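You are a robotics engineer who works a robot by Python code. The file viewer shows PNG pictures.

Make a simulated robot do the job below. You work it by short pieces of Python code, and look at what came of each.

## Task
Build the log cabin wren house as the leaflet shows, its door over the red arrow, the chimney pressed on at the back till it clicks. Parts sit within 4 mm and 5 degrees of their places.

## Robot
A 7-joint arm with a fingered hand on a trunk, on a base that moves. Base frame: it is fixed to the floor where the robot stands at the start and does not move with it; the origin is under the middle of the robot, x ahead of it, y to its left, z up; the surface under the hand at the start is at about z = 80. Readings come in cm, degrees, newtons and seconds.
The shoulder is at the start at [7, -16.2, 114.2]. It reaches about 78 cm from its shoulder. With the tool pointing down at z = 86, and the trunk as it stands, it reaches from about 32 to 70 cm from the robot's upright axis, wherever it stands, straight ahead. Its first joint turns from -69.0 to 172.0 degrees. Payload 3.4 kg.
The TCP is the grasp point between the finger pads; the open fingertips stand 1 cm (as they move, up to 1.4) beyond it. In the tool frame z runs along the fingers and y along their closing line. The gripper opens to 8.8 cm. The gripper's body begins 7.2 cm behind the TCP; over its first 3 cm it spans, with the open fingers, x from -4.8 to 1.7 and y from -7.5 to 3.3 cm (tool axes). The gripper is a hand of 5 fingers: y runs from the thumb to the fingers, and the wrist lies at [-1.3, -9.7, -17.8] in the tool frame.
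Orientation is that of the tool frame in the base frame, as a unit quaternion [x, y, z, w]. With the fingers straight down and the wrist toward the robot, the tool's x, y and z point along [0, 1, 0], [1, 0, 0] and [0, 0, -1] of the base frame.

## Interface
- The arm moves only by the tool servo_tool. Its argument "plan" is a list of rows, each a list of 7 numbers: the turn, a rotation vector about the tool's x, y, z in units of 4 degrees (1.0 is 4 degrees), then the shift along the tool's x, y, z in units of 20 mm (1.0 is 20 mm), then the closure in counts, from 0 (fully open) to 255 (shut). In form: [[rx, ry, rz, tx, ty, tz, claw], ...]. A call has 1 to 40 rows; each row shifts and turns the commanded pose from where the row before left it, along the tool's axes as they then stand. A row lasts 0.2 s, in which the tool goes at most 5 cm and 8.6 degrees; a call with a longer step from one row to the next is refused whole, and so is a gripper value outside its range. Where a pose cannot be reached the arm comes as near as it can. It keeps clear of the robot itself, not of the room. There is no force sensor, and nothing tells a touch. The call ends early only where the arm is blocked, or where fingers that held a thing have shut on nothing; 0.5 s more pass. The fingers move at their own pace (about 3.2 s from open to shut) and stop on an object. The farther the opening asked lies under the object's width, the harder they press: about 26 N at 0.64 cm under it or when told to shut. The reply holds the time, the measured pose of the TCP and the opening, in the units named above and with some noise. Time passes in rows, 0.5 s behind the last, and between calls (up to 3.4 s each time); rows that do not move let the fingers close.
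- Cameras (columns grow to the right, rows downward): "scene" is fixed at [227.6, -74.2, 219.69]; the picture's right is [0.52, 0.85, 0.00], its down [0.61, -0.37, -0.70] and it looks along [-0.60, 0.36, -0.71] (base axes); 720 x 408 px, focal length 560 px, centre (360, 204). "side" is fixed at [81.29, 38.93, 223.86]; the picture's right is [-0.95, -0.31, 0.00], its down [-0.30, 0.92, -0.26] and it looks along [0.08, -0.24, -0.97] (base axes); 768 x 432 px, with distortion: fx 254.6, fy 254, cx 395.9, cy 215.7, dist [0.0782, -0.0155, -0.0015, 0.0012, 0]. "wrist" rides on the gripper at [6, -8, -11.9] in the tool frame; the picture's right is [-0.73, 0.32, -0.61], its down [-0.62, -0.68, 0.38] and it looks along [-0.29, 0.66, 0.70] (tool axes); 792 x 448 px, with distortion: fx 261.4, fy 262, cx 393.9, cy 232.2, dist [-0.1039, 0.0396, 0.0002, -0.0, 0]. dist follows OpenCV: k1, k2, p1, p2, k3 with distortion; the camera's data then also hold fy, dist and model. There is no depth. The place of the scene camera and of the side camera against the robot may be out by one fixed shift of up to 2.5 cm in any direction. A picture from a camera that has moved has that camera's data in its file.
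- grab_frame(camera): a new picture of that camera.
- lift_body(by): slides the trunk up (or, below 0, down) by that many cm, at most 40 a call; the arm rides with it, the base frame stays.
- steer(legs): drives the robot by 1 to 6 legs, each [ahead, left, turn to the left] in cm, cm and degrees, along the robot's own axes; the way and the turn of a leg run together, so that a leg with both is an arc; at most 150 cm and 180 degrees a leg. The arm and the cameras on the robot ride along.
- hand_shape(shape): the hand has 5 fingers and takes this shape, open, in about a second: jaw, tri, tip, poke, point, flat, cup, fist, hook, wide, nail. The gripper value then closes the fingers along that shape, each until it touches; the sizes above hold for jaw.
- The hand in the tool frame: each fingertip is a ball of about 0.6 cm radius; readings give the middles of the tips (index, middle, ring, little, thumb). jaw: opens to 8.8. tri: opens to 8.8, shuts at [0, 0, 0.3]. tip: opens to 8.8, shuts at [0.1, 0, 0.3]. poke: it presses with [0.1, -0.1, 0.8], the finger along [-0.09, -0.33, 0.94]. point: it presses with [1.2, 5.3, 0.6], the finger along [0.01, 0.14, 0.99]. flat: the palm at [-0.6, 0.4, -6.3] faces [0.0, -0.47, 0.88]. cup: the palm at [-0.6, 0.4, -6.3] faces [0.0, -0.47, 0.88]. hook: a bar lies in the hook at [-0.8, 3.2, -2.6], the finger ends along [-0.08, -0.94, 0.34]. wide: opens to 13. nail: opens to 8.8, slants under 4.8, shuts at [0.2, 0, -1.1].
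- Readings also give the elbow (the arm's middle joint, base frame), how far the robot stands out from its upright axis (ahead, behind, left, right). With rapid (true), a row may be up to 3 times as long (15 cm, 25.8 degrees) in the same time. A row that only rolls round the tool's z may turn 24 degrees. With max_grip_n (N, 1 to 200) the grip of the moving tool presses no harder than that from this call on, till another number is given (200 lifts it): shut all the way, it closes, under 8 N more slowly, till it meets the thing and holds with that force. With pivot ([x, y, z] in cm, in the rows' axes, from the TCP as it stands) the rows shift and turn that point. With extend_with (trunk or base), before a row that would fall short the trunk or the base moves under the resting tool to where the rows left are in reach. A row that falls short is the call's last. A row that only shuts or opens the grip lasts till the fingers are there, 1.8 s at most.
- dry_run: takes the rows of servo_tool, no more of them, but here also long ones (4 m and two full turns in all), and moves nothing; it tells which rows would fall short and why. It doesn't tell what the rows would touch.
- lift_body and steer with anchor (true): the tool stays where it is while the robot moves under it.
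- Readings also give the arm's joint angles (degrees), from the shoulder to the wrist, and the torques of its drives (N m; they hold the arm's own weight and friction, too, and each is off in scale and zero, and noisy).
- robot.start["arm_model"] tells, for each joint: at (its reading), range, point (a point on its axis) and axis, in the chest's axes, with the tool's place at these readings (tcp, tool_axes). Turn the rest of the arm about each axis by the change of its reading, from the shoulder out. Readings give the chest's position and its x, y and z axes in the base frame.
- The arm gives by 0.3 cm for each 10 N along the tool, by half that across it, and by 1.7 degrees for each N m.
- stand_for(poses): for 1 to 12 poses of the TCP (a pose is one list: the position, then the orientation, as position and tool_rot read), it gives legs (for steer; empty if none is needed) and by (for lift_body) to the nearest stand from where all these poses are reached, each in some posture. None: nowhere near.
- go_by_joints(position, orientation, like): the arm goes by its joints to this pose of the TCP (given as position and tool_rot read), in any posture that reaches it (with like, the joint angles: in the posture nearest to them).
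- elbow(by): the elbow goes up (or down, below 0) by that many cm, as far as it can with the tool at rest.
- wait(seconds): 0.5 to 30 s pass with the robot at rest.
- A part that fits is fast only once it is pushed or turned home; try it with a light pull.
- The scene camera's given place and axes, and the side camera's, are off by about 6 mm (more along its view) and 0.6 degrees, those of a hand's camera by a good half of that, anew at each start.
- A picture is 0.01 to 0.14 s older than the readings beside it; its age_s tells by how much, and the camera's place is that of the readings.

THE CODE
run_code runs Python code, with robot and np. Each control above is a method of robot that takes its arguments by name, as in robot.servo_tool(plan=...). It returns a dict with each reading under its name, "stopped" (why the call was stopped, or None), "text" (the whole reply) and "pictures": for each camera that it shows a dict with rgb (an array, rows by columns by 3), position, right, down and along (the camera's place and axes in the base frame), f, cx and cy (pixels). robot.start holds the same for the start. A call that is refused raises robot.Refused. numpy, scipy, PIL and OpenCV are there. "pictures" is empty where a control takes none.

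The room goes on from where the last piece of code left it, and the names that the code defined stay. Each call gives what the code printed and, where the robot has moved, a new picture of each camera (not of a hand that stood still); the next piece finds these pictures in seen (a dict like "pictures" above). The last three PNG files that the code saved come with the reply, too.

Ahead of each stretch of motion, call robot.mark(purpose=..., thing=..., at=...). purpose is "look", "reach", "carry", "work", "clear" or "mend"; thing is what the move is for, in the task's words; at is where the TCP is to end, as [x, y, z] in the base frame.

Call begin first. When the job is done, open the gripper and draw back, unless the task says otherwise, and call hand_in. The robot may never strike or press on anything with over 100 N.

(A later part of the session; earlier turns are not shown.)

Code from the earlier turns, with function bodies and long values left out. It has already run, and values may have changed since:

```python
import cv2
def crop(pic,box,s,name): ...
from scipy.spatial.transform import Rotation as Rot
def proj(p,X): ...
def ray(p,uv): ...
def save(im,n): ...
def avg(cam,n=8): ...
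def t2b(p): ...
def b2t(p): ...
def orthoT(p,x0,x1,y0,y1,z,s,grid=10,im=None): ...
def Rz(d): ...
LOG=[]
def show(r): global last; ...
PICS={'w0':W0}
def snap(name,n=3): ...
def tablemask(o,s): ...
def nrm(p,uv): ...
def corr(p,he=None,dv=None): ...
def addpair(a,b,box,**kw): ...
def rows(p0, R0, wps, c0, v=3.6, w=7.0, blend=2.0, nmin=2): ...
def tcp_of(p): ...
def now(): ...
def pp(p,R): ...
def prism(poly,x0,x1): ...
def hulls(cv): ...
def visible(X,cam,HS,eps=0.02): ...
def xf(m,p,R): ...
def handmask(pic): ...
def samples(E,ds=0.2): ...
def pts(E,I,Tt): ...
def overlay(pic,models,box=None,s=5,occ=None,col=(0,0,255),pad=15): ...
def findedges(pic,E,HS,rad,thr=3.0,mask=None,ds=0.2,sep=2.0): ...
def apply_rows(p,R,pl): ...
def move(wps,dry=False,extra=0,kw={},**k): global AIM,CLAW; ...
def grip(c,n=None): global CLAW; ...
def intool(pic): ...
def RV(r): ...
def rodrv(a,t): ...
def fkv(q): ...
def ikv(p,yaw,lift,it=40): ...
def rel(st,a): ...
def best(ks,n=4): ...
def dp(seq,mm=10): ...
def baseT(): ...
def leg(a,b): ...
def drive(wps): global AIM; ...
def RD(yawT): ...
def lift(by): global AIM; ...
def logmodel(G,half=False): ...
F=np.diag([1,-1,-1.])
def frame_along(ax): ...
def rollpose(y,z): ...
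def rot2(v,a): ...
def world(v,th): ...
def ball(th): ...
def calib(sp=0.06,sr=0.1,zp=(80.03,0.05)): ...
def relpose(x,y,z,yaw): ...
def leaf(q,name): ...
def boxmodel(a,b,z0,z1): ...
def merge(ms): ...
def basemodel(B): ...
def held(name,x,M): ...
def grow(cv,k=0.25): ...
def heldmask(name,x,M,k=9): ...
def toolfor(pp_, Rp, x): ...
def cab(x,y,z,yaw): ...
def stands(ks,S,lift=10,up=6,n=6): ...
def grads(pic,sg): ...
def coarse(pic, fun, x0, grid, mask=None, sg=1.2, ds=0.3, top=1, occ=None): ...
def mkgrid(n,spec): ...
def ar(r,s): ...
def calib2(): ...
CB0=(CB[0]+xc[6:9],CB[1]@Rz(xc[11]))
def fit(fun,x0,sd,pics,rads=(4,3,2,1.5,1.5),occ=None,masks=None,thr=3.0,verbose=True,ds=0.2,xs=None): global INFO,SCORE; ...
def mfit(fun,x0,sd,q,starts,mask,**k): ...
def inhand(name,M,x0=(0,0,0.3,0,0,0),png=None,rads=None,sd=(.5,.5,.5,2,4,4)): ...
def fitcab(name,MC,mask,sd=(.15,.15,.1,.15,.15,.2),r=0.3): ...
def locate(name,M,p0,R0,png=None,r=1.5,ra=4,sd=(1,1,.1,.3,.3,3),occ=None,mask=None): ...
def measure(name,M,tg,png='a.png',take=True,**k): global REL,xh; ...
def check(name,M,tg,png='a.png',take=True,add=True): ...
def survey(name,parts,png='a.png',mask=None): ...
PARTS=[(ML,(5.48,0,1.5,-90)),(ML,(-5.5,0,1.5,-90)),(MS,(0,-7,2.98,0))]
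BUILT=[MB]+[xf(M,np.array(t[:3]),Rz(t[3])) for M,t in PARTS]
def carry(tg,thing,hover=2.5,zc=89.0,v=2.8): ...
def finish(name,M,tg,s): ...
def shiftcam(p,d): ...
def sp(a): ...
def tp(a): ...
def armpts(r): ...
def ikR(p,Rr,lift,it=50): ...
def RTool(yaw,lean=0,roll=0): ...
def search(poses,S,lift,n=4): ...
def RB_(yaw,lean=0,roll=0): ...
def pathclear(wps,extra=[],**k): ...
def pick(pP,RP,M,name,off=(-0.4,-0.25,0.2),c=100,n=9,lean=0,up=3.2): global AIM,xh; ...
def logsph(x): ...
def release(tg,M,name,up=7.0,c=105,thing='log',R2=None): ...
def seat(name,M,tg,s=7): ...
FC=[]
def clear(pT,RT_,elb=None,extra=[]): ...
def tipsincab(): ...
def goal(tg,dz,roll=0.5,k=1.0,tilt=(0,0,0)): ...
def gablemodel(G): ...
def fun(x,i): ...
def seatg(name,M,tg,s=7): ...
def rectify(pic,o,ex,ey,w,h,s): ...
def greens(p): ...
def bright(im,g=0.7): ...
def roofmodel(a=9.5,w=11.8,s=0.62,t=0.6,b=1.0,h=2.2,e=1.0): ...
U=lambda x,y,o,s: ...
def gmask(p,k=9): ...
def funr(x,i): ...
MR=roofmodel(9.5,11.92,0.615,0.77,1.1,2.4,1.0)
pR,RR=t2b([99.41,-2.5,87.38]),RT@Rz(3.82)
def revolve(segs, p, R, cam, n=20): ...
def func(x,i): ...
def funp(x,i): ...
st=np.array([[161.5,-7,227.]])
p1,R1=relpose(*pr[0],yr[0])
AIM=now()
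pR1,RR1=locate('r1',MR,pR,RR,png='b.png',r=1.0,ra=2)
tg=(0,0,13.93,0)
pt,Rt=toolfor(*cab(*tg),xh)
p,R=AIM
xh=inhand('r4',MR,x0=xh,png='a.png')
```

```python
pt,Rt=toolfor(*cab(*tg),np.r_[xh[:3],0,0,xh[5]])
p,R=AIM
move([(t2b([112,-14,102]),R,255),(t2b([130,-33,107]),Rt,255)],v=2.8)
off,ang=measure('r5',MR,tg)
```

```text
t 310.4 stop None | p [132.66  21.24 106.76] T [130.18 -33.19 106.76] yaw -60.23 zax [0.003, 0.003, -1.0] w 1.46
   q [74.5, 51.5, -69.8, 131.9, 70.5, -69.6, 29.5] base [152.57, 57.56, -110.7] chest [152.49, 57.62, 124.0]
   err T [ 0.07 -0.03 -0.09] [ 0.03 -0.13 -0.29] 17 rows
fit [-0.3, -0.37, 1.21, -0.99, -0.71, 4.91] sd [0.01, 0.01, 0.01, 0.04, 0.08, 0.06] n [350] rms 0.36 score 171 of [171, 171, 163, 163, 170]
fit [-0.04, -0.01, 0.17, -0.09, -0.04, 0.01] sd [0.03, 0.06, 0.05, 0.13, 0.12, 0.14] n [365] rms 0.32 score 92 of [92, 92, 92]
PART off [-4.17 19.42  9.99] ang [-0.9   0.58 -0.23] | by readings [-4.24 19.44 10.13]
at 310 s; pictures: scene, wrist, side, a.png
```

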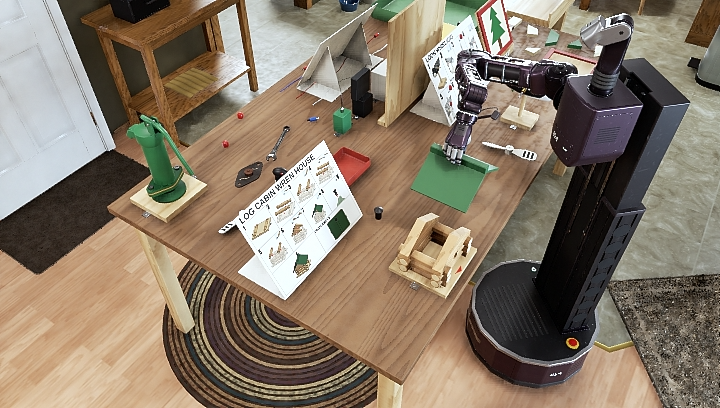

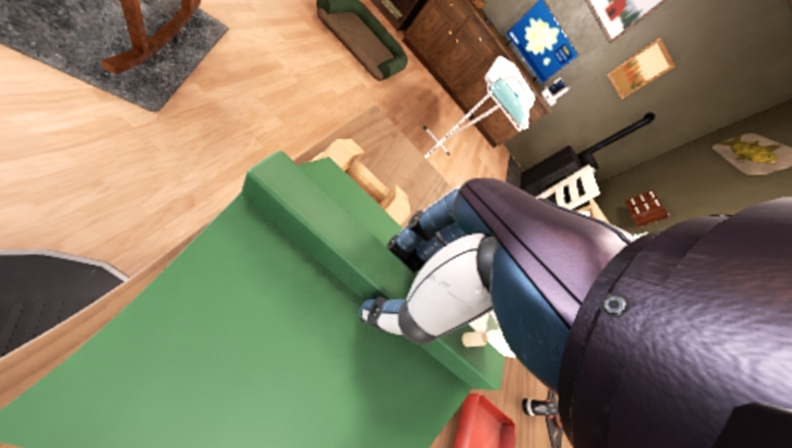

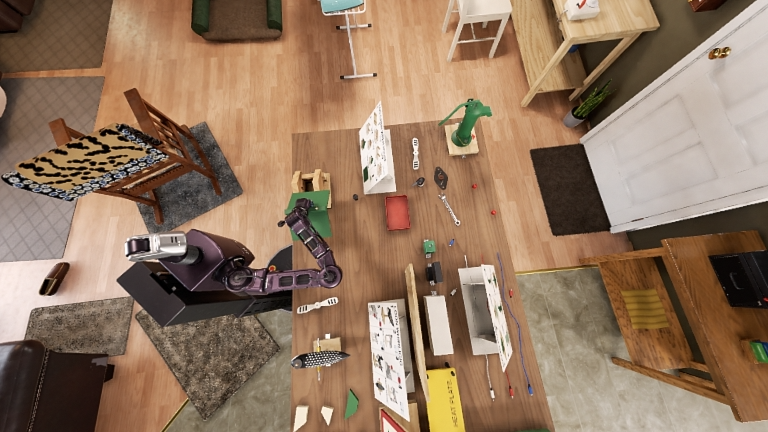

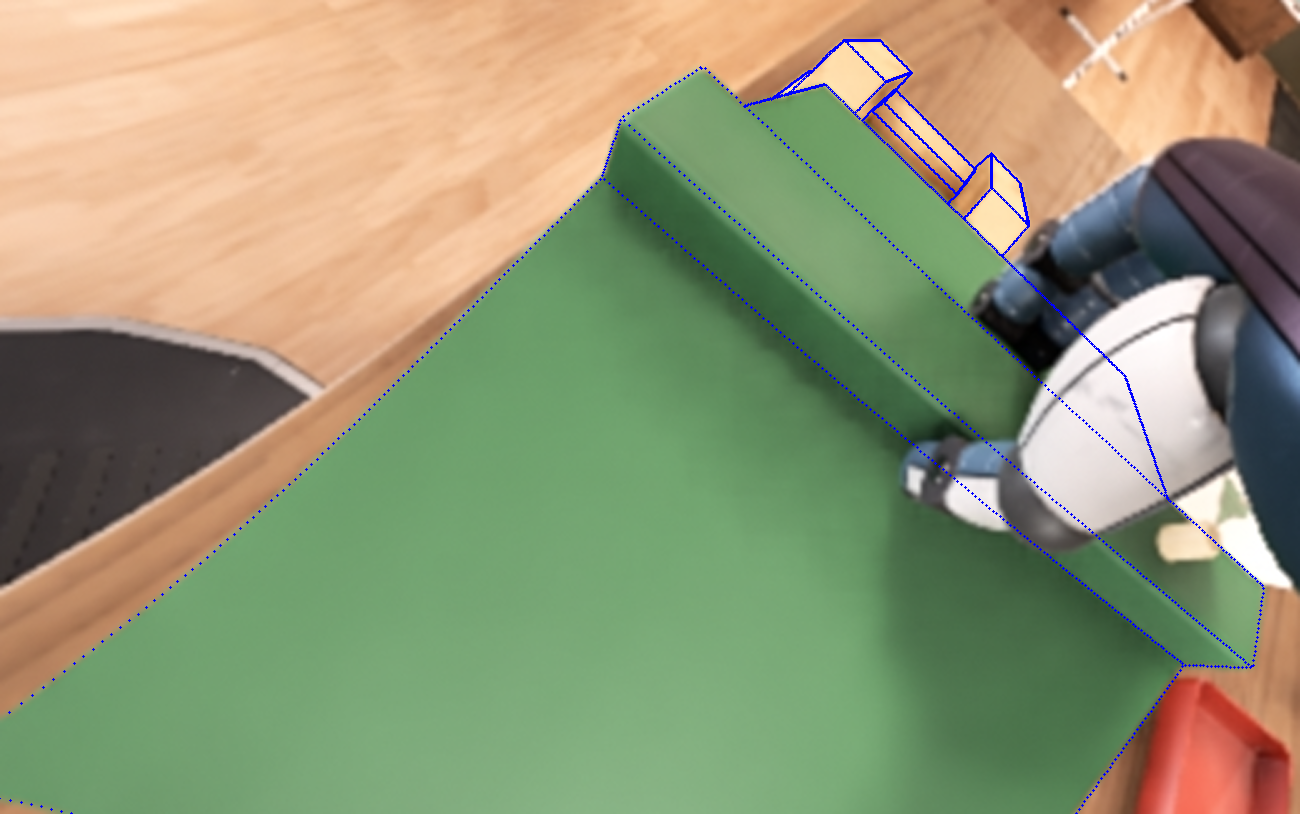

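```python
Sref=avg('scene',8); Tref=avg('side',8)
CR=(CB0[0]+CB0[1]@[-0.04,-0.01,0.1],CB0[1]); REL=(CR,)+REL[1:]
move([(*goal((0,9,13.93,0),10,roll=1),255),(*goal((0,0.3,13.93,0),7,roll=1),255),(*goal(tg,2.5,roll=1),255,1.4)],v=2.5,blend=1.5)
def measure2(name,M,tg,png=None):
    global xh,REL
    snap(name,4); xh=inhand(name,M,x0=xh,png=png)
    p,R=tcp_of(PICS[name]); ph,Rh=p+R@xh[:3],R@RV(xh[3:6])@F; C=CR
    off=C[1].T@(ph-C[0])-tg[:3]; ang=np.degrees(Rot.from_matrix(C[1].T@Rh@Rz(tg[3]).T).as_rotvec()); print('PART off',off,'ang',ang)
    REL=(C,ph,Rh,p,R); return off,ang
off,ang=measure2('r6',MR,tg)
def fixedcheck(x0,png='a.png',pics=None):
    MC=merge(BUILT[:11]); out=[]
    S1,T1=pics or (avg('scene',8),avg('side',8)); Q=[corr(S1,FC[0]),corr(Sref,FC[0])]
    def fun(x,i):
        m=merge([MC,xf(MR,np.array([0,0,13.93])+x[3:6],RV(x[6:9]))]) if i==0 else MC
        return xf(m,CB0[0]+CB0[1]@x[:3],CB0[1])
    x=fit(fun,np.r_[0,0,0,x0],[.2,.2,.02,.3,.3,.05,.3,.3,1],Q,rads=(2,1.5,1.2,1),ds=0.3)
    save(overlay(Q[0],[fun(x,0)]),png); return x
x=fixedcheck(np.r_[off,ang])
```

```text
t 313.5 stop None | p [144.5    5.23  99.11] T [134.69 -52.59  99.11] yaw -59.73 zax [0.001, 0.021, -1.0] w 1.45
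   q [75.7, 15.6, -83.7, 89.9, 61.5, -59.1, 26.4] base [152.57, 57.56, -110.7] chest [152.74, 57.32, 124.1]
   err T [ 0.07 -0.15 -0.22] [0.02 0.04 0.04] 13 rows
fit [-0.34, -0.34, 1.23, -0.7, -1.21, 2.92] sd [0.01, 0.01, 0.01, 0.05, 0.1, 0.06] n [359] rms 0.34 score 185 of [183, 185, 185, 185, 184]
PART off [-0.05 -0.15  2.35] ang [0.25 0.65 2.32]
fit [-0.11, -0.07, 0.01, -0.2, 0.02, 2.37, 0.24, 0.61, 2.3] sd [0.01, 0.02, 0.02, 0.04, 0.05, 0.05, 0.16, 0.24, 0.22] n [1325, 1738] rms 0.26 score 904
at 313 s; pictures: scene, wrist, side, a.png
```

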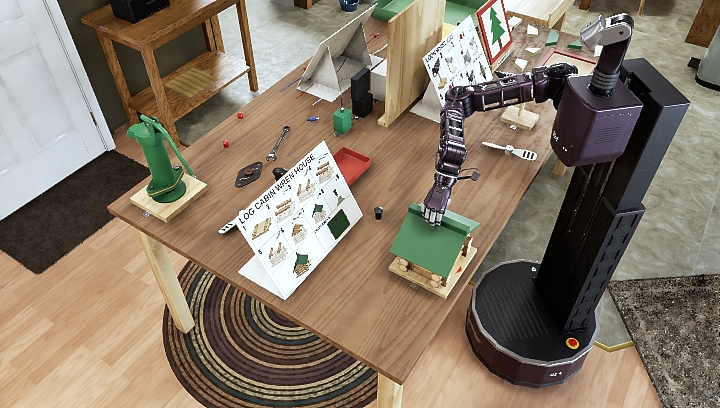

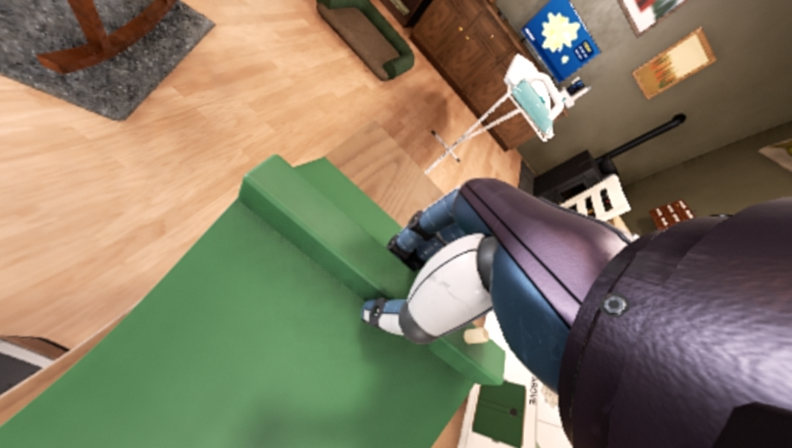

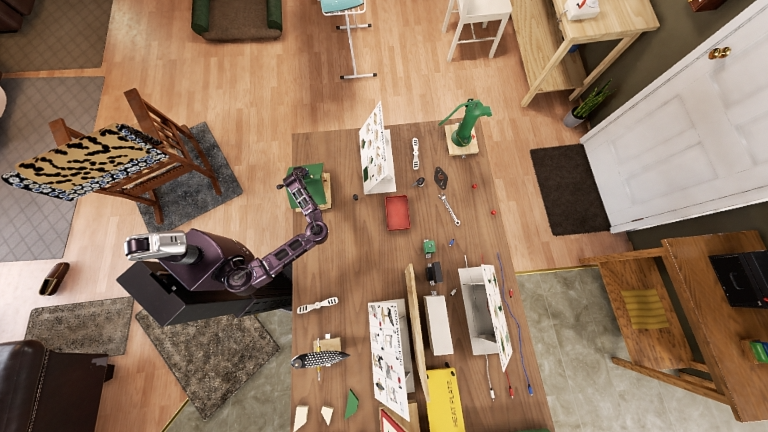

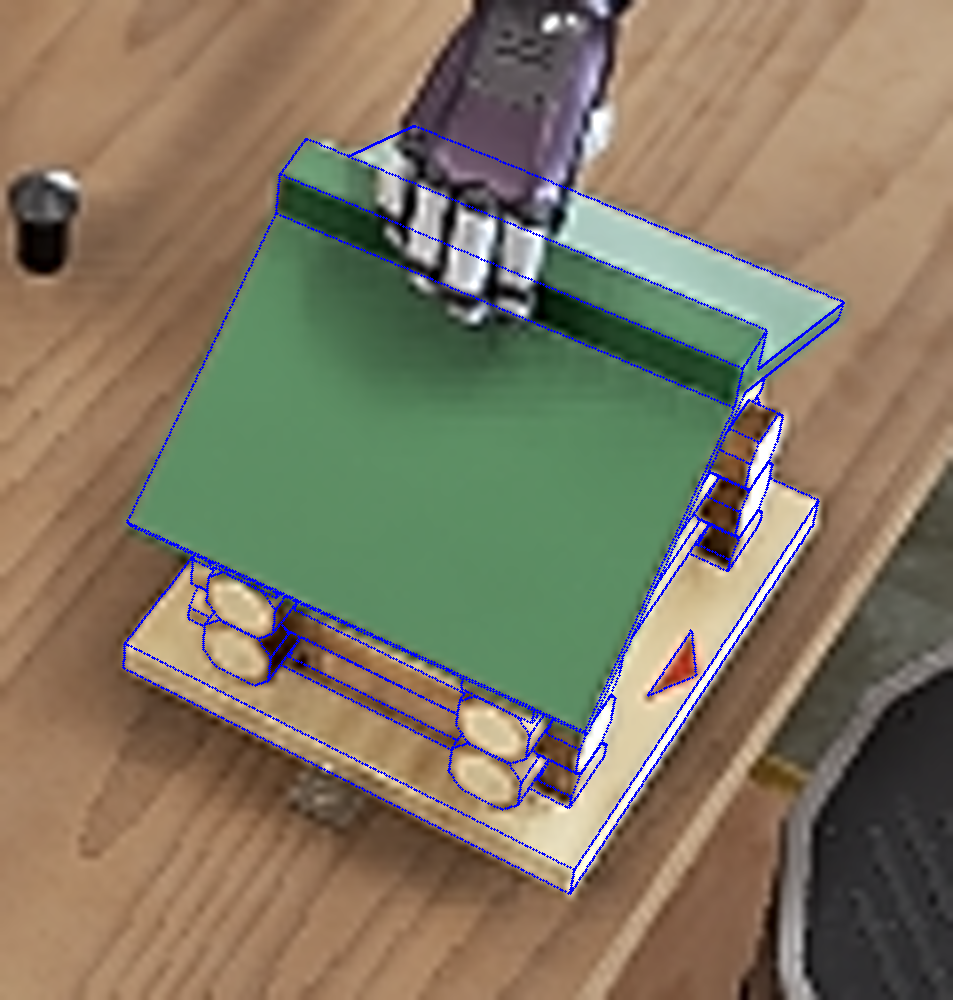

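```python
CR=(CR[0]+CR[1]@[0.07,-0.08,-0.05],CR[1]); REL=(CR,)+REL[1:]
move([(*goal(tg,1.5,roll=1,k=0.85),255,0.8),(*goal(tg,0.55,roll=1,k=0.85),255,0.5)],v=0.8,blend=0.2)
off,ang=measure2('r7',MR,tg)
assert abs(off[0])<0.25 and abs(off[1])<0.25 and np.abs(ang).max()<2 and off[2]<0.8
move([(*goal(tg,0.35,roll=1,k=0.6),255),(*goal(tg,-0.03,roll=1,k=0.6),255)],v=0.25,blend=0)
off,ang=measure2('r8',MR,tg); print(last['joint torques'],LOG[-2][3])
x=fixedcheck(np.r_[off,ang])
```

```text
t 314.7 stop None | p [144.56   5.48  97.38] T [134.85 -52.38  97.38] yaw -61.87 zax [0.003, 0.021, -1.0] w 1.45
   q [73.5, 15.4, -84.4, 89.8, 58.1, -58.3, 29.3] base [152.57, 57.56, -110.7] chest [152.73, 57.33, 124.1]
   err T [-0.09 -0.21 -0.15] [0.28 0.38 0.04] 5 rows
fit [-0.3, -0.46, 1.29, -0.93, -0.69, 3.41] sd [0.01, 0.01, 0.01, 0.04, 0.11, 0.07] n [292] rms 0.36 score 182 of [182, 181, 182, 181, 182]
PART off [-0.14  0.08  0.57] ang [ 0.09 -0.09 -0.14]
t 315.6 stop None | p [144.8    5.59  96.79] T [135.11 -52.38  96.79] yaw -61.87 zax [0.005, 0.02, -1.0] w 1.45
   q [73.0, 15.1, -84.7, 89.5, 57.2, -57.9, 29.6] base [152.57, 57.56, -110.7] chest [152.71, 57.35, 124.11]
   err T [-0.07 -0.06 -0.08] [ 0.04  0.38 -0.06] 4 rows
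fit [-0.3, -0.46, 1.26, -1.31, -0.6, 3.31] sd [0.01, 0.01, 0.01, 0.04, 0.11, 0.07] n [303] rms 0.39 score 191 of [191, 191, 191, 191, 191]
PART off [0.03 0.13 0.06] ang [-0.57 -0.13 -0.05]
[11.5, -1.49, 4.91, 1.07, 0.11, 0.32, 0.08] [13.32, -0.31, 6.33, 1.18, -0.16, 0.45, 0.02]
fit [-0.11, -0.08, 0.01, 0.11, 0.09, 0.07, -0.14, -0.26, -0.09] sd [0.01, 0.02, 0.02, 0.04, 0.05, 0.05, 0.17, 0.24, 0.22] n [1154, 1745] rms 0.26 score 860
at 316 s; pictures: scene, wrist, side, a.png
```

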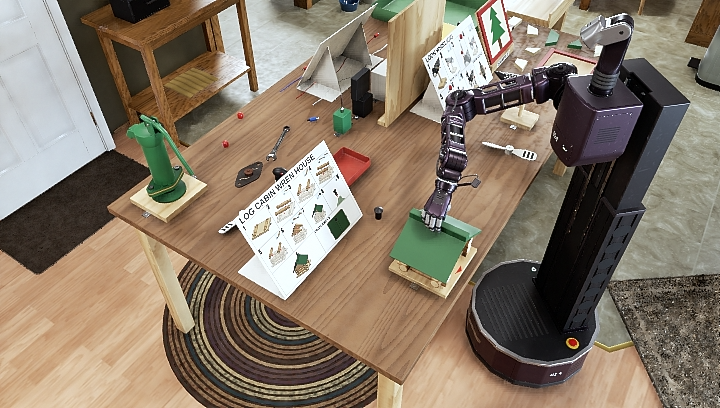

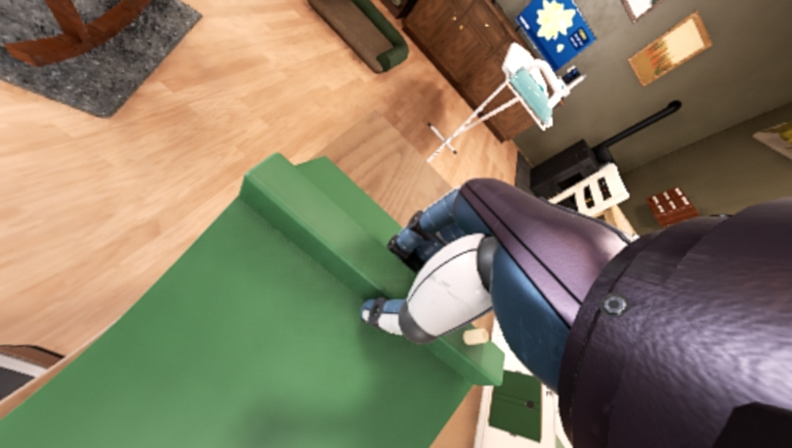

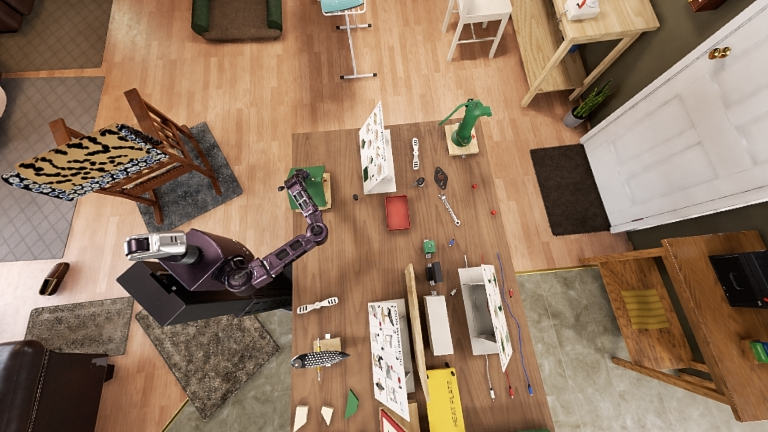

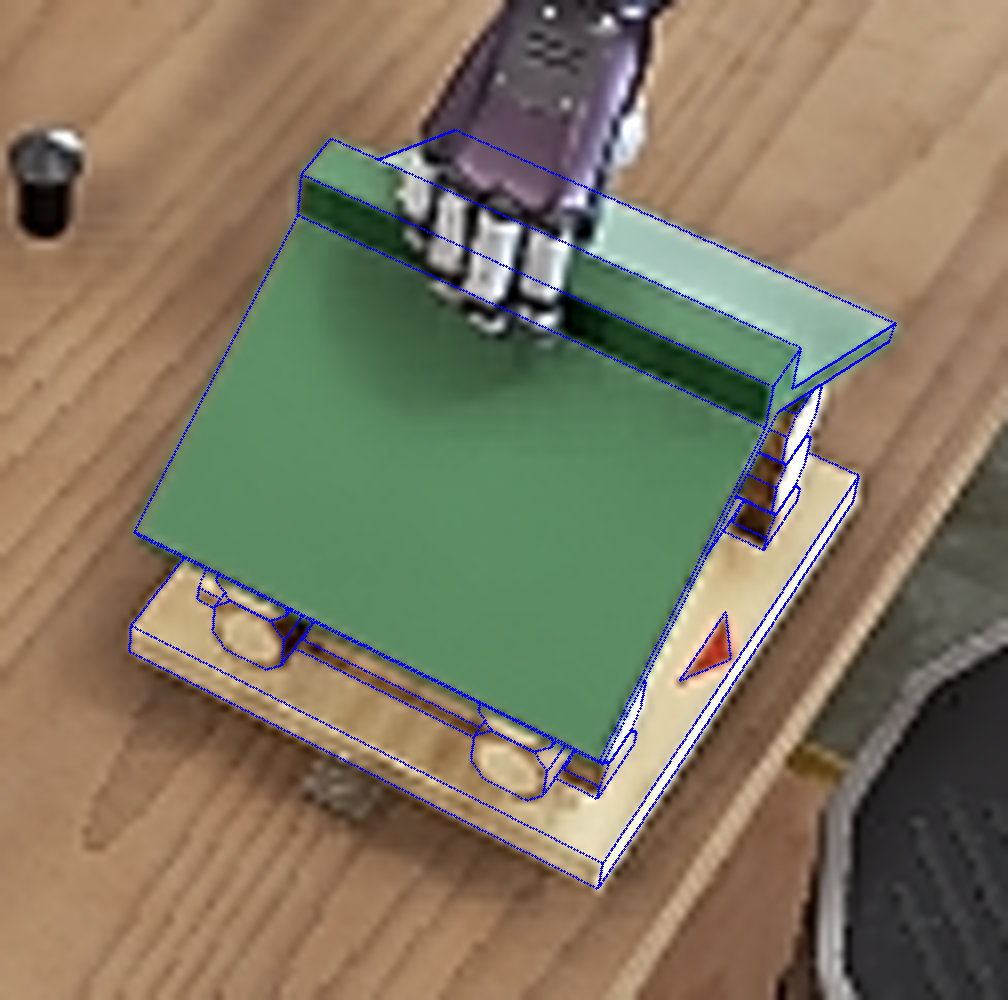

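```python
p,R=AIM
robot.mark(purpose='clear',thing='roof',at=(p+[0,0,6]).tolist())
grip(120)
snap('r9',3); x9=inhand('r9',MR,x0=xh)
move([(p+[0,0,3],R,120),(p+[0,0,6.0],RD(274),115)],v=2.2)
snap('r10',5); pR2,RR2=locate('r10',MR,*cab(*tg),png='b.png',r=0.5,ra=1,sd=(.5,.5,.5,1,1,2))
x=fixedcheck(np.zeros(6))
```

```text
t 316.8 stop None | p [144.92   5.55  96.68] T [135.21 -52.46  96.68] yaw -61.61 zax [0.009, 0.023, -1.0] w 4.62
   q [72.6, 15.2, -84.6, 89.5, 57.3, -57.6, 29.5] base [152.57, 57.56, -110.7] chest [152.74, 57.36, 124.1]
   tips [[0.47, 3.0, 0.26], [-0.96, 2.88, 0.24]] [0.04, -3.09, 0.2]
fit [-0.49, -0.45, 1.1, -1.15, -1.1, 3.54] sd [0.01, 0.01, 0.01, 0.04, 0.11, 0.07] n [284] rms 0.35 score 178 of [162, 178, 178, 178, 178]
t 318.1 stop None | p [144.71   5.48 102.63] T [134.98 -52.44 102.63] yaw -62.82 zax [0.002, 0.0, -1.0] w 4.73
   q [79.1, 15.7, -82.3, 93.3, 60.9, -63.0, 32.4] base [152.57, 57.56, -110.7] chest [152.73, 57.36, 124.13]
   err T [-0.02 -0.1  -0.34] [-0.01 -0.07 -0.26] 4 rows
fit [0.01, -0.0, -0.04, -0.33, -0.11, -0.18] sd [0.01, 0.01, 0.01, 0.03, 0.07, 0.04] n [508] rms 0.42 score 252 of [252, 252, 252, 252, 252]
   at T [134.53 -52.01  95.53] ypr [ 1.47 -0.11 -0.33]
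fit [-0.11, -0.08, 0.01, 0.05, 0.08, 0.01, 0.12, 0.04, 0.07] sd [0.01, 0.02, 0.02, 0.04, 0.05, 0.05, 0.15, 0.23, 0.22] n [1165, 1740] rms 0.26 score 875
at 318 s; pictures: scene, wrist, side, b.png, a.png
```

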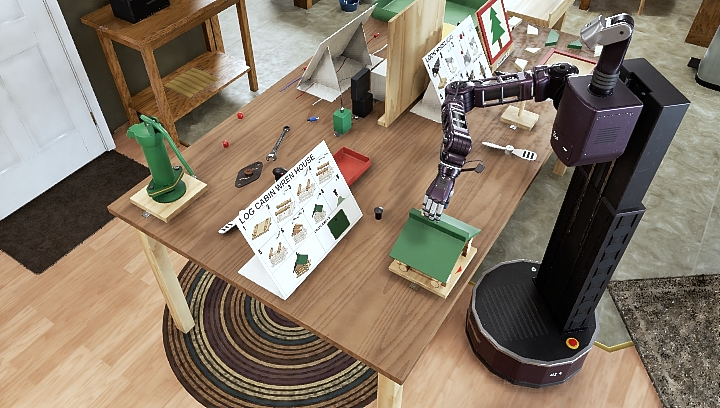

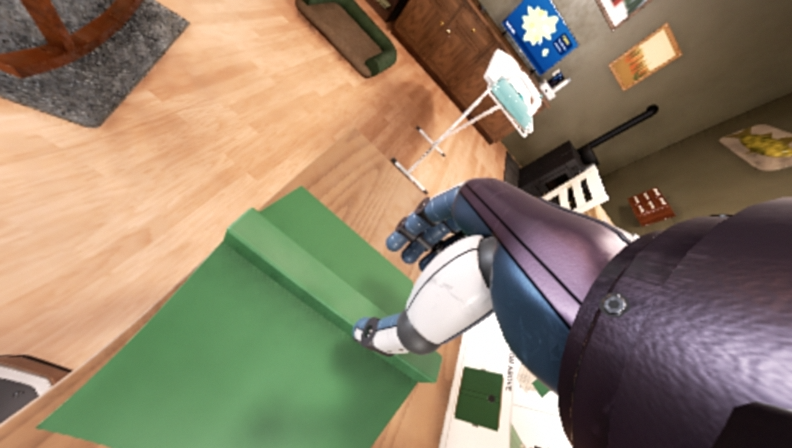

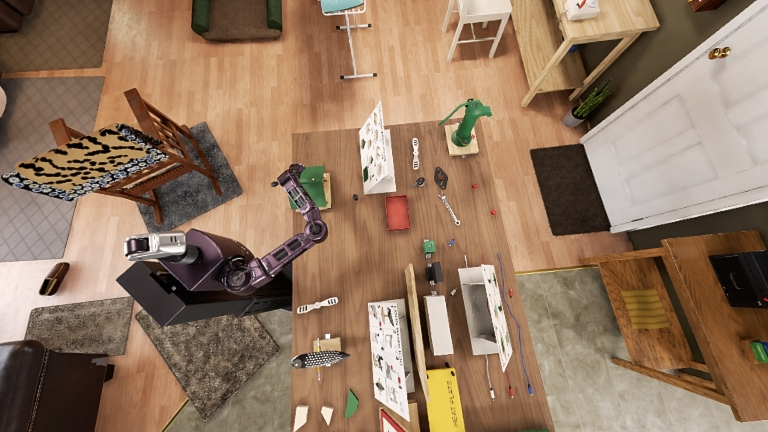

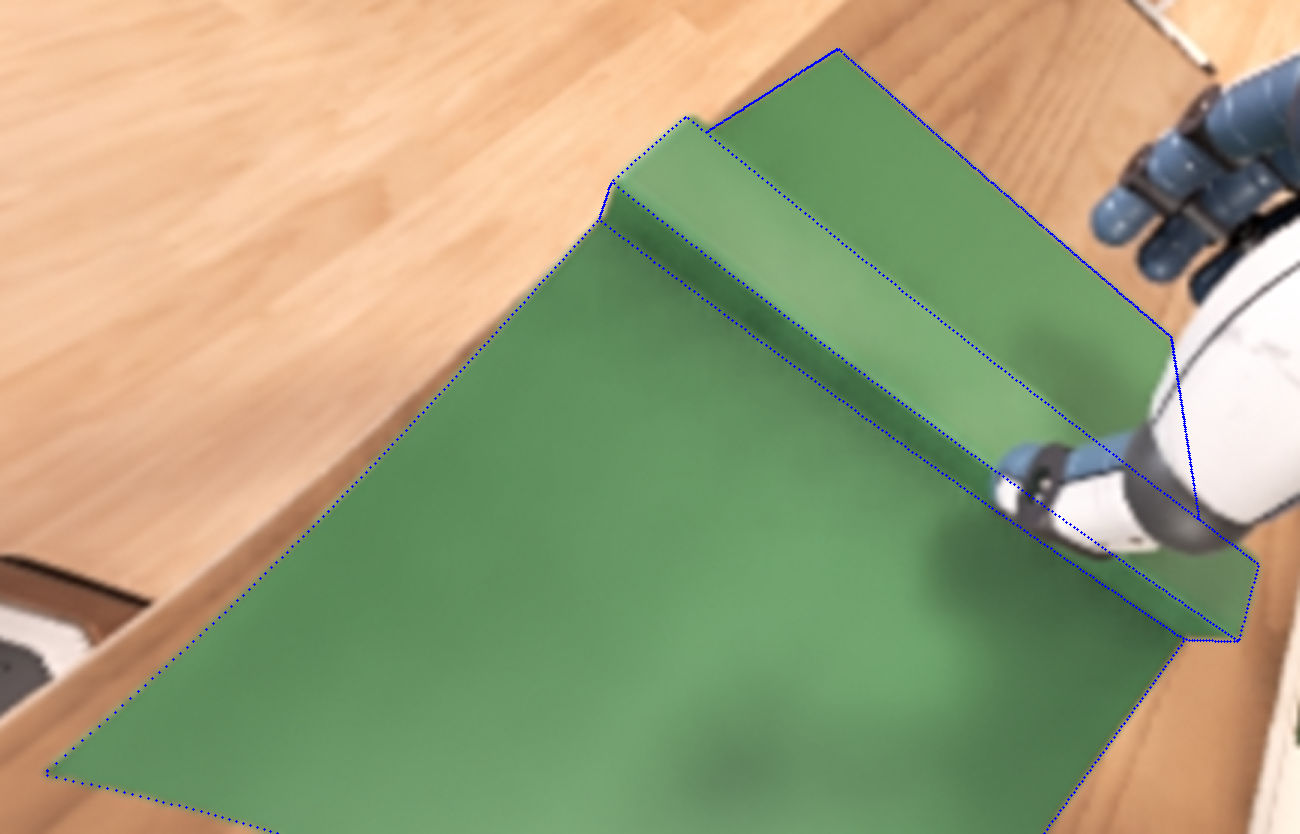

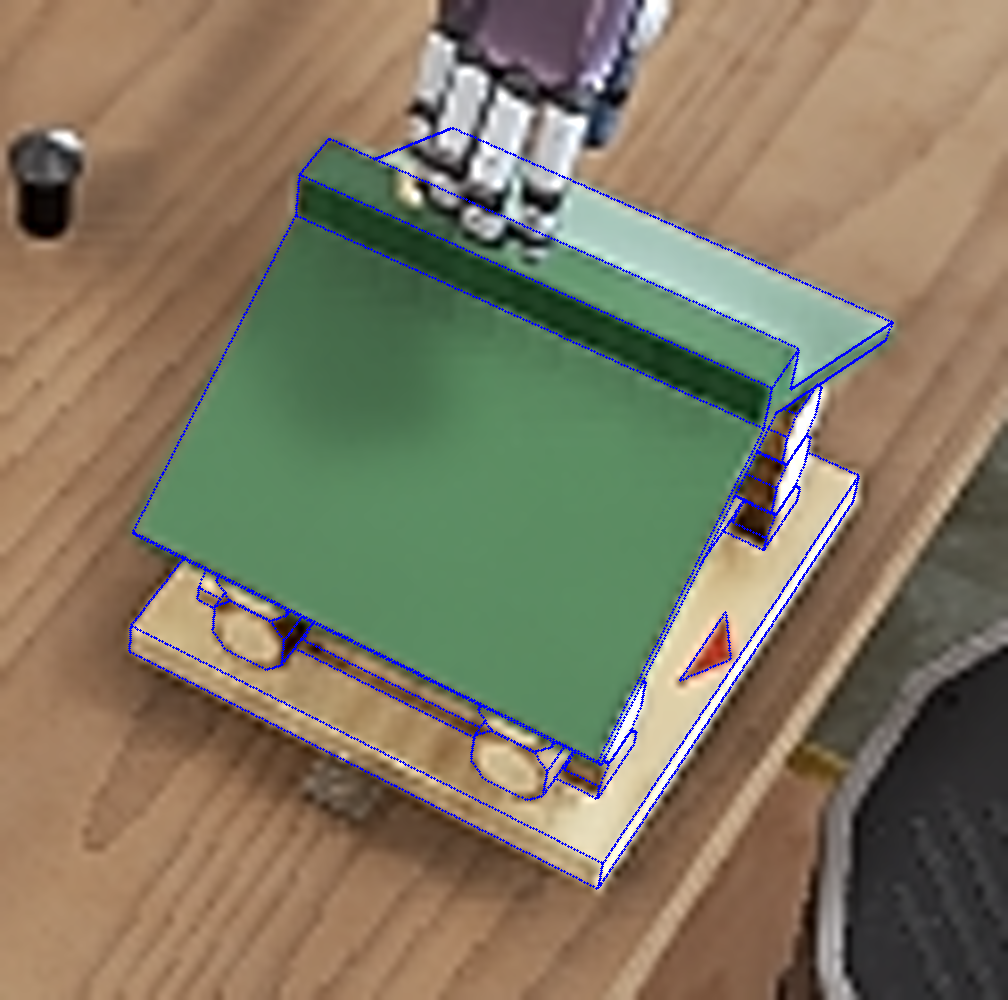

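```python
PARTS.append((MR,tg)); BUILT.append(xf(MR,np.array(tg[:3],float),np.eye(3)))
for n,p in PICS.items():
    if 'r' in p and p['r'].get('shape')!='jaw': print(n,p['r'].get('shape'),p['r']['gripper_width'],p['r']['fingertips'])
crop(bright(PICS['r9']['rgb']),(340,170,520,360),6,'a.png')
n=[n for n,p in PICS.items() if 'r' in p and p['r'].get('shape')=='tri' and p['r']['gripper_width']<3.5]
if n: crop(bright(PICS[n[0]]['rgb']),(340,170,520,360),6,'b.png')
save(np.hstack([orthoT(corr(PICS[n]),98,116,-58,-40,80.03,36,2) for n in ('c0','p6')]),'c.png')
```

```text
h1 tri 8.64 [[0.74, 4.91, 0.28], [-0.73, 4.98, 0.34], [-2.14, -0.6, -4.65], [-3.02, -0.65, -5.21], [0.01, -5.02, 0.15]]
h2 tri 5.3 [[0.64, 3.32, 0.4], [-0.62, 3.32, 0.29], [-2.14, -0.62, -4.69], [-2.97, -0.66, -5.36], [-0.02, -2.92, 0.33]]
h2b tri 5.3 [[0.64, 3.32, 0.4], [-0.62, 3.32, 0.29], [-2.14, -0.62, -4.69], [-2.97, -0.66, -5.36], [-0.02, -2.92, 0.33]]
h3 tri 5.69 [[0.74, 3.36, 0.44], [-0.7, 3.44, 0.33], [-2.09, -0.62, -4.6], [-3.15, -0.72, -5.14], [-0.02, -3.4, 0.3]]
h4 tri 2.24 [[0.72, 1.59, 0.31], [-0.83, 1.59, 0.23], [-2.11, -0.57, -5.03], [-3.0, -0.62, -5.47], [-0.02, -2.03, 0.37]]
h5 tri 2.11 [[0.72, 1.59, 0.31], [-0.83, 1.59, 0.23], [-2.09, -0.41, -5.48], [-3.08, -0.38, -5.94], [-0.02, -2.03, 0.37]]
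d1 tri 0.0 [[0.83, 0.55, 0.41], [-0.68, 0.53, 0.34], [-2.13, -0.61, -4.54], [-2.98, -0.67, -5.13], [0.02, -0.84, 0.27]]
at 318 s; pictures: a.png, b.png, c.png
```

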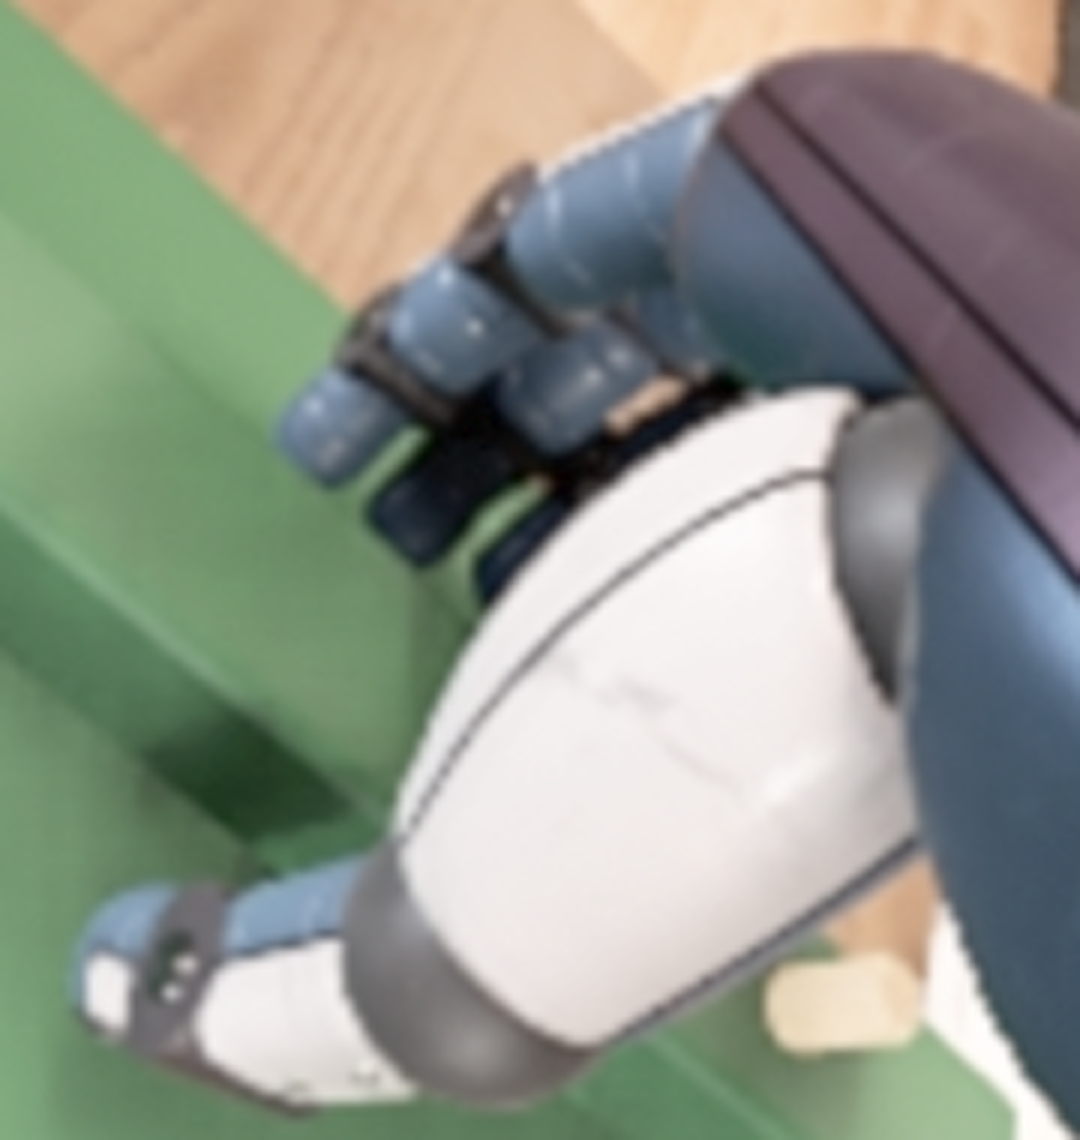

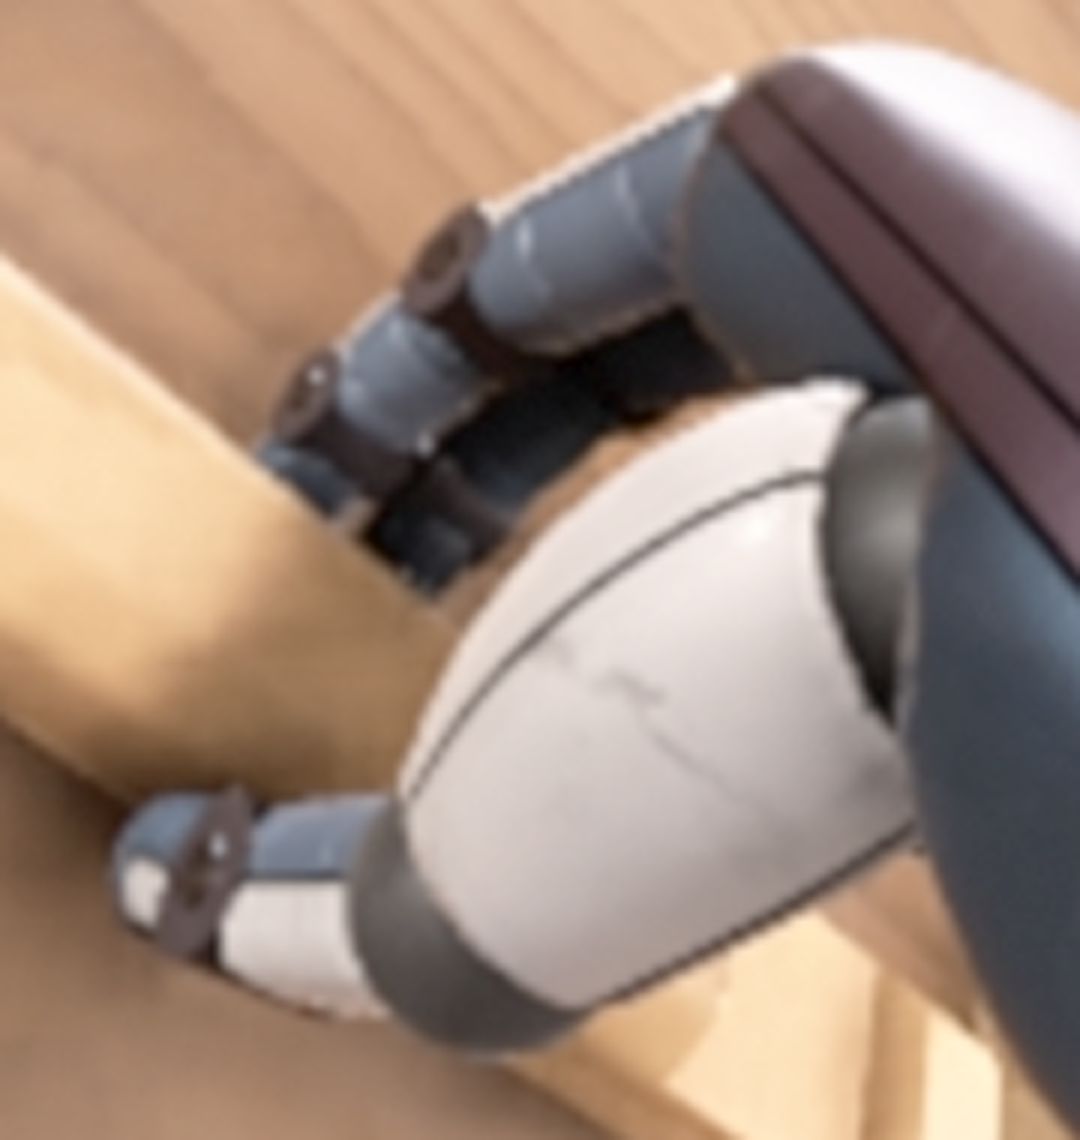

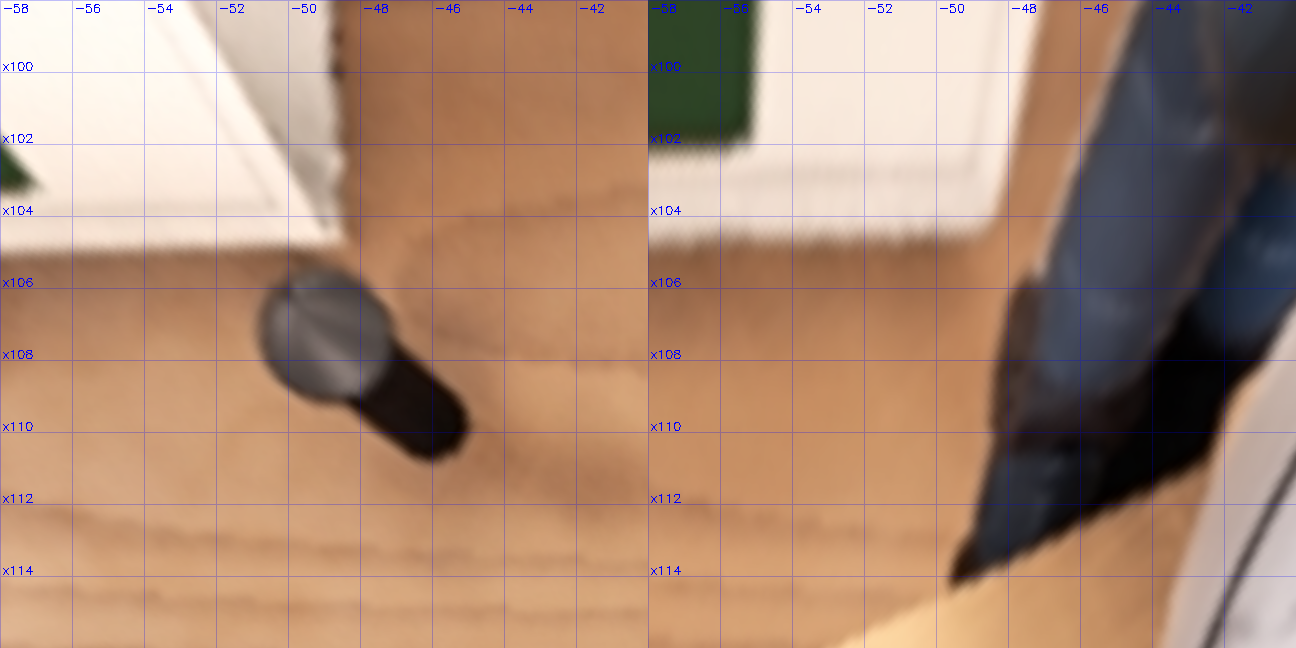

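```python
def onx(n,uv,x):
    q=intool(PICS[n]); d=ray(q,U(*uv,(340,170),6))[0]; return q['position']+d*(x-q['position'][0])/d[0]
print('h4 DIP side',onx('h4',(308,392),1.45),'PIP side',onx('h4',(443,258),1.7),'thumb IP side',onx('h4',(200,880),0.72))
print('r9 tip',onx('r9',(330,432),0.5),'DIP side',onx('r9',(368,328),1.3),'PIP side',onx('r9',(492,208),1.6),'thumb tip',onx('r9',(145,958),0.04),'IP side',onx('r9',(172,968),0.74))
for n in ('h4','r9'):
    q=intool(PICS[n]); t=np.array(PICS[n]['r']['fingertips']); print(n,t[[0,1,4]].tolist(),((proj(q,t[[0,1,4]])-[340,170])*6).round().tolist())
q=intool(PICS['h4'])
CH=[(1.05,0,1.05,3.7),(1.63,3.7,0.15,4.8)]
save(np.hstack([overlay(q,[revolve(CH,np.array([0,-0.2,z]),F,q['position'])],box=(335,215,445,345),s=5) for z in (1.6,2.4,3.0)]),'a.png')
crop(bright(PICS['d1']['rgb']),(340,170,520,360),5,'b.png')
```

```text
h4 DIP side [ 1.45  2.14 -0.87] PIP side [ 1.7   2.51 -3.04] thumb IP side [ 0.72 -3.05 -1.39]
r9 tip [0.5  3.01 0.36] DIP side [ 1.3   3.02 -1.23] PIP side [ 1.6   3.11 -3.39] thumb tip [ 0.04 -3.13  0.38] IP side [ 0.74 -3.85 -1.56]
h4 [[0.72, 1.59, 0.31], [-0.83, 1.59, 0.23], [-0.02, -2.03, 0.37]] [[272.0, 511.0], [383.0, 594.0], [194.0, 851.0]]
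r9 [[0.47, 3.0, 0.26], [-0.96, 2.88, 0.24], [0.04, -3.09, 0.2]] [[335.0, 429.0], [424.0, 513.0], [155.0, 949.0]]
at 318 s; pictures: a.png, b.png
```

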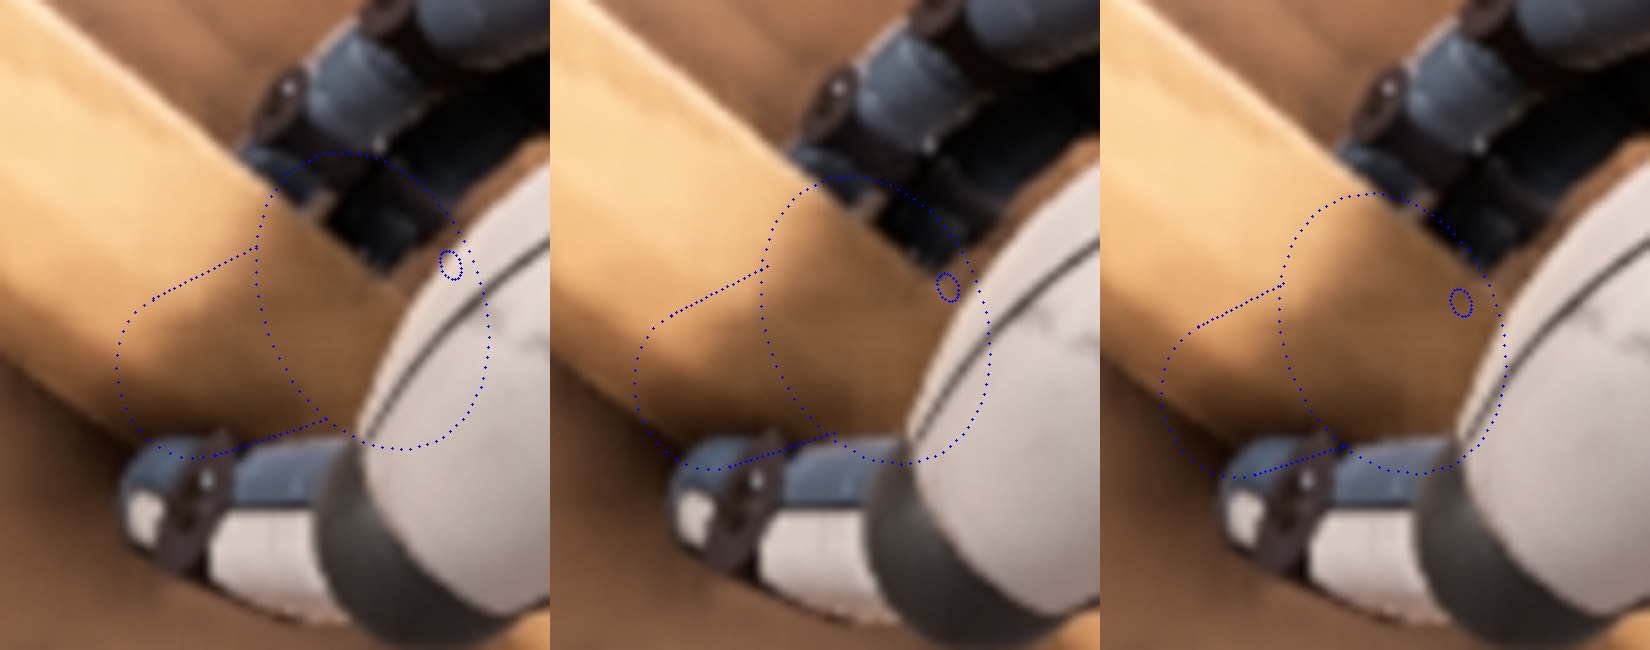

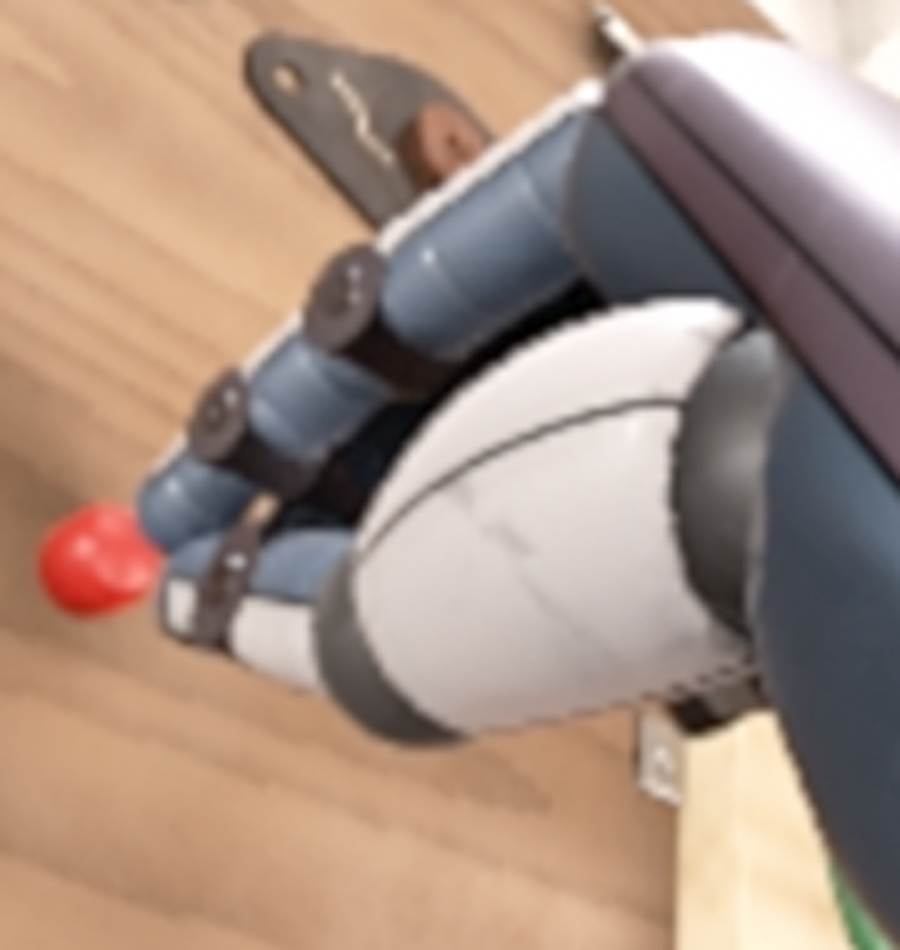

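```python
pC=t2b([109.62,-46.15,80.05])
robot.mark(purpose='reach',thing='chimney',at=(pC+[0,0,1.6]).tolist())
show(robot.hand_shape(shape='tri')); CLAW=0
move([(t2b([119.5,-48.5,103]),RD(270),50),(pC+t2b([1.0,0,15]),RD(267),85),(pC+[0,0,7.5],RD(267),90,2.2)],v=3.4)
snap('m1',5)
def hm2(p):
    # hand mask from a picture-independent outline (thumb, palm) and the read fingertips
    q=intool(p); t=np.array(p['r']['fingertips']); m=np.zeros(p['rgb'].shape[:2],np.uint8)
    def cap(a,b,r0,r1):
        for s in np.linspace(0,1,12):
            X=a+(b-a)*s; cv2.circle(m,tuple(proj(q,X)[0].round().astype(int).tolist()),int(262*(r0+(r1-r0)*s)/np.linalg.norm(X-q['position'])+2.5),1,-1)
    for k in (0,1):
        d=t[k]+[0.05,max(0,(3.2-t[k][1])*0.3),-1.4]; cap(t[k],d,.6,.7); cap(d,np.array([t[k][0]*1.2,1.7+.5*t[k][1],-3.2]),.7,.8)
    ip=t[4]+[0,-0.95,-1.8]; cap(t[4],ip,.65,.8); mc=np.array([0,-2.7+.45*t[4][1],-4.6]); cap(ip,mc,.75,.85); cap(mc,np.array([0.3,-3.0,-7.5]),.9,1.1)
    return m>0
q=corr(PICS['m1']); fun=lambda x,i: revolve(CH,pC+x,np.eye(3),q['position'])
x=fit(fun,np.zeros(3),[.3,.3,.08],[q],masks=[hm2(PICS['m1'])],rads=(4,3,2,1.5),ds=0.08)
qq=dict(q); qq['rgb']=q['rgb'].copy(); cs,_=cv2.findContours(hm2(PICS['m1']).astype(np.uint8),cv2.RETR_LIST,cv2.CHAIN_APPROX_NONE); cv2.drawContours(qq['rgb'],cs,-1,(255,0,0),1)
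save(overlay(qq,[fun(x,0)],box=(300,200,500,380),s=5),'a.png')
```

```text
t 319.0 stop None | p [144.81   5.46 102.69] T [135.07 -52.5  102.69] yaw -62.82 zax [0.004, 0.001, -1.0] w 7.96
   q [79.1, 15.6, -82.3, 93.2, 61.0, -63.0, 32.3] base [152.57, 57.56, -110.7] chest [152.74, 57.36, 124.13]
t 323.1 stop None | p [118.99   1.27  87.41] T [109.71 -46.09  87.41] yaw -69.61 zax [-0.005, 0.005, -1.0] w 5.85
   q [63.8, 24.0, -73.6, 47.6, 84.5, -43.6, -26.7] base [152.57, 57.56, -110.7] chest [152.71, 57.4, 123.99]
   err T [-0.15  0.02 -0.18] [0.34 0.09 0.09] 13 rows
fit [0.03, -0.06, -0.03] sd [0.01, 0.03, 0.05] n [206] rms 0.41 score 66
at 323 s; pictures: scene, wrist, side, a.png
```

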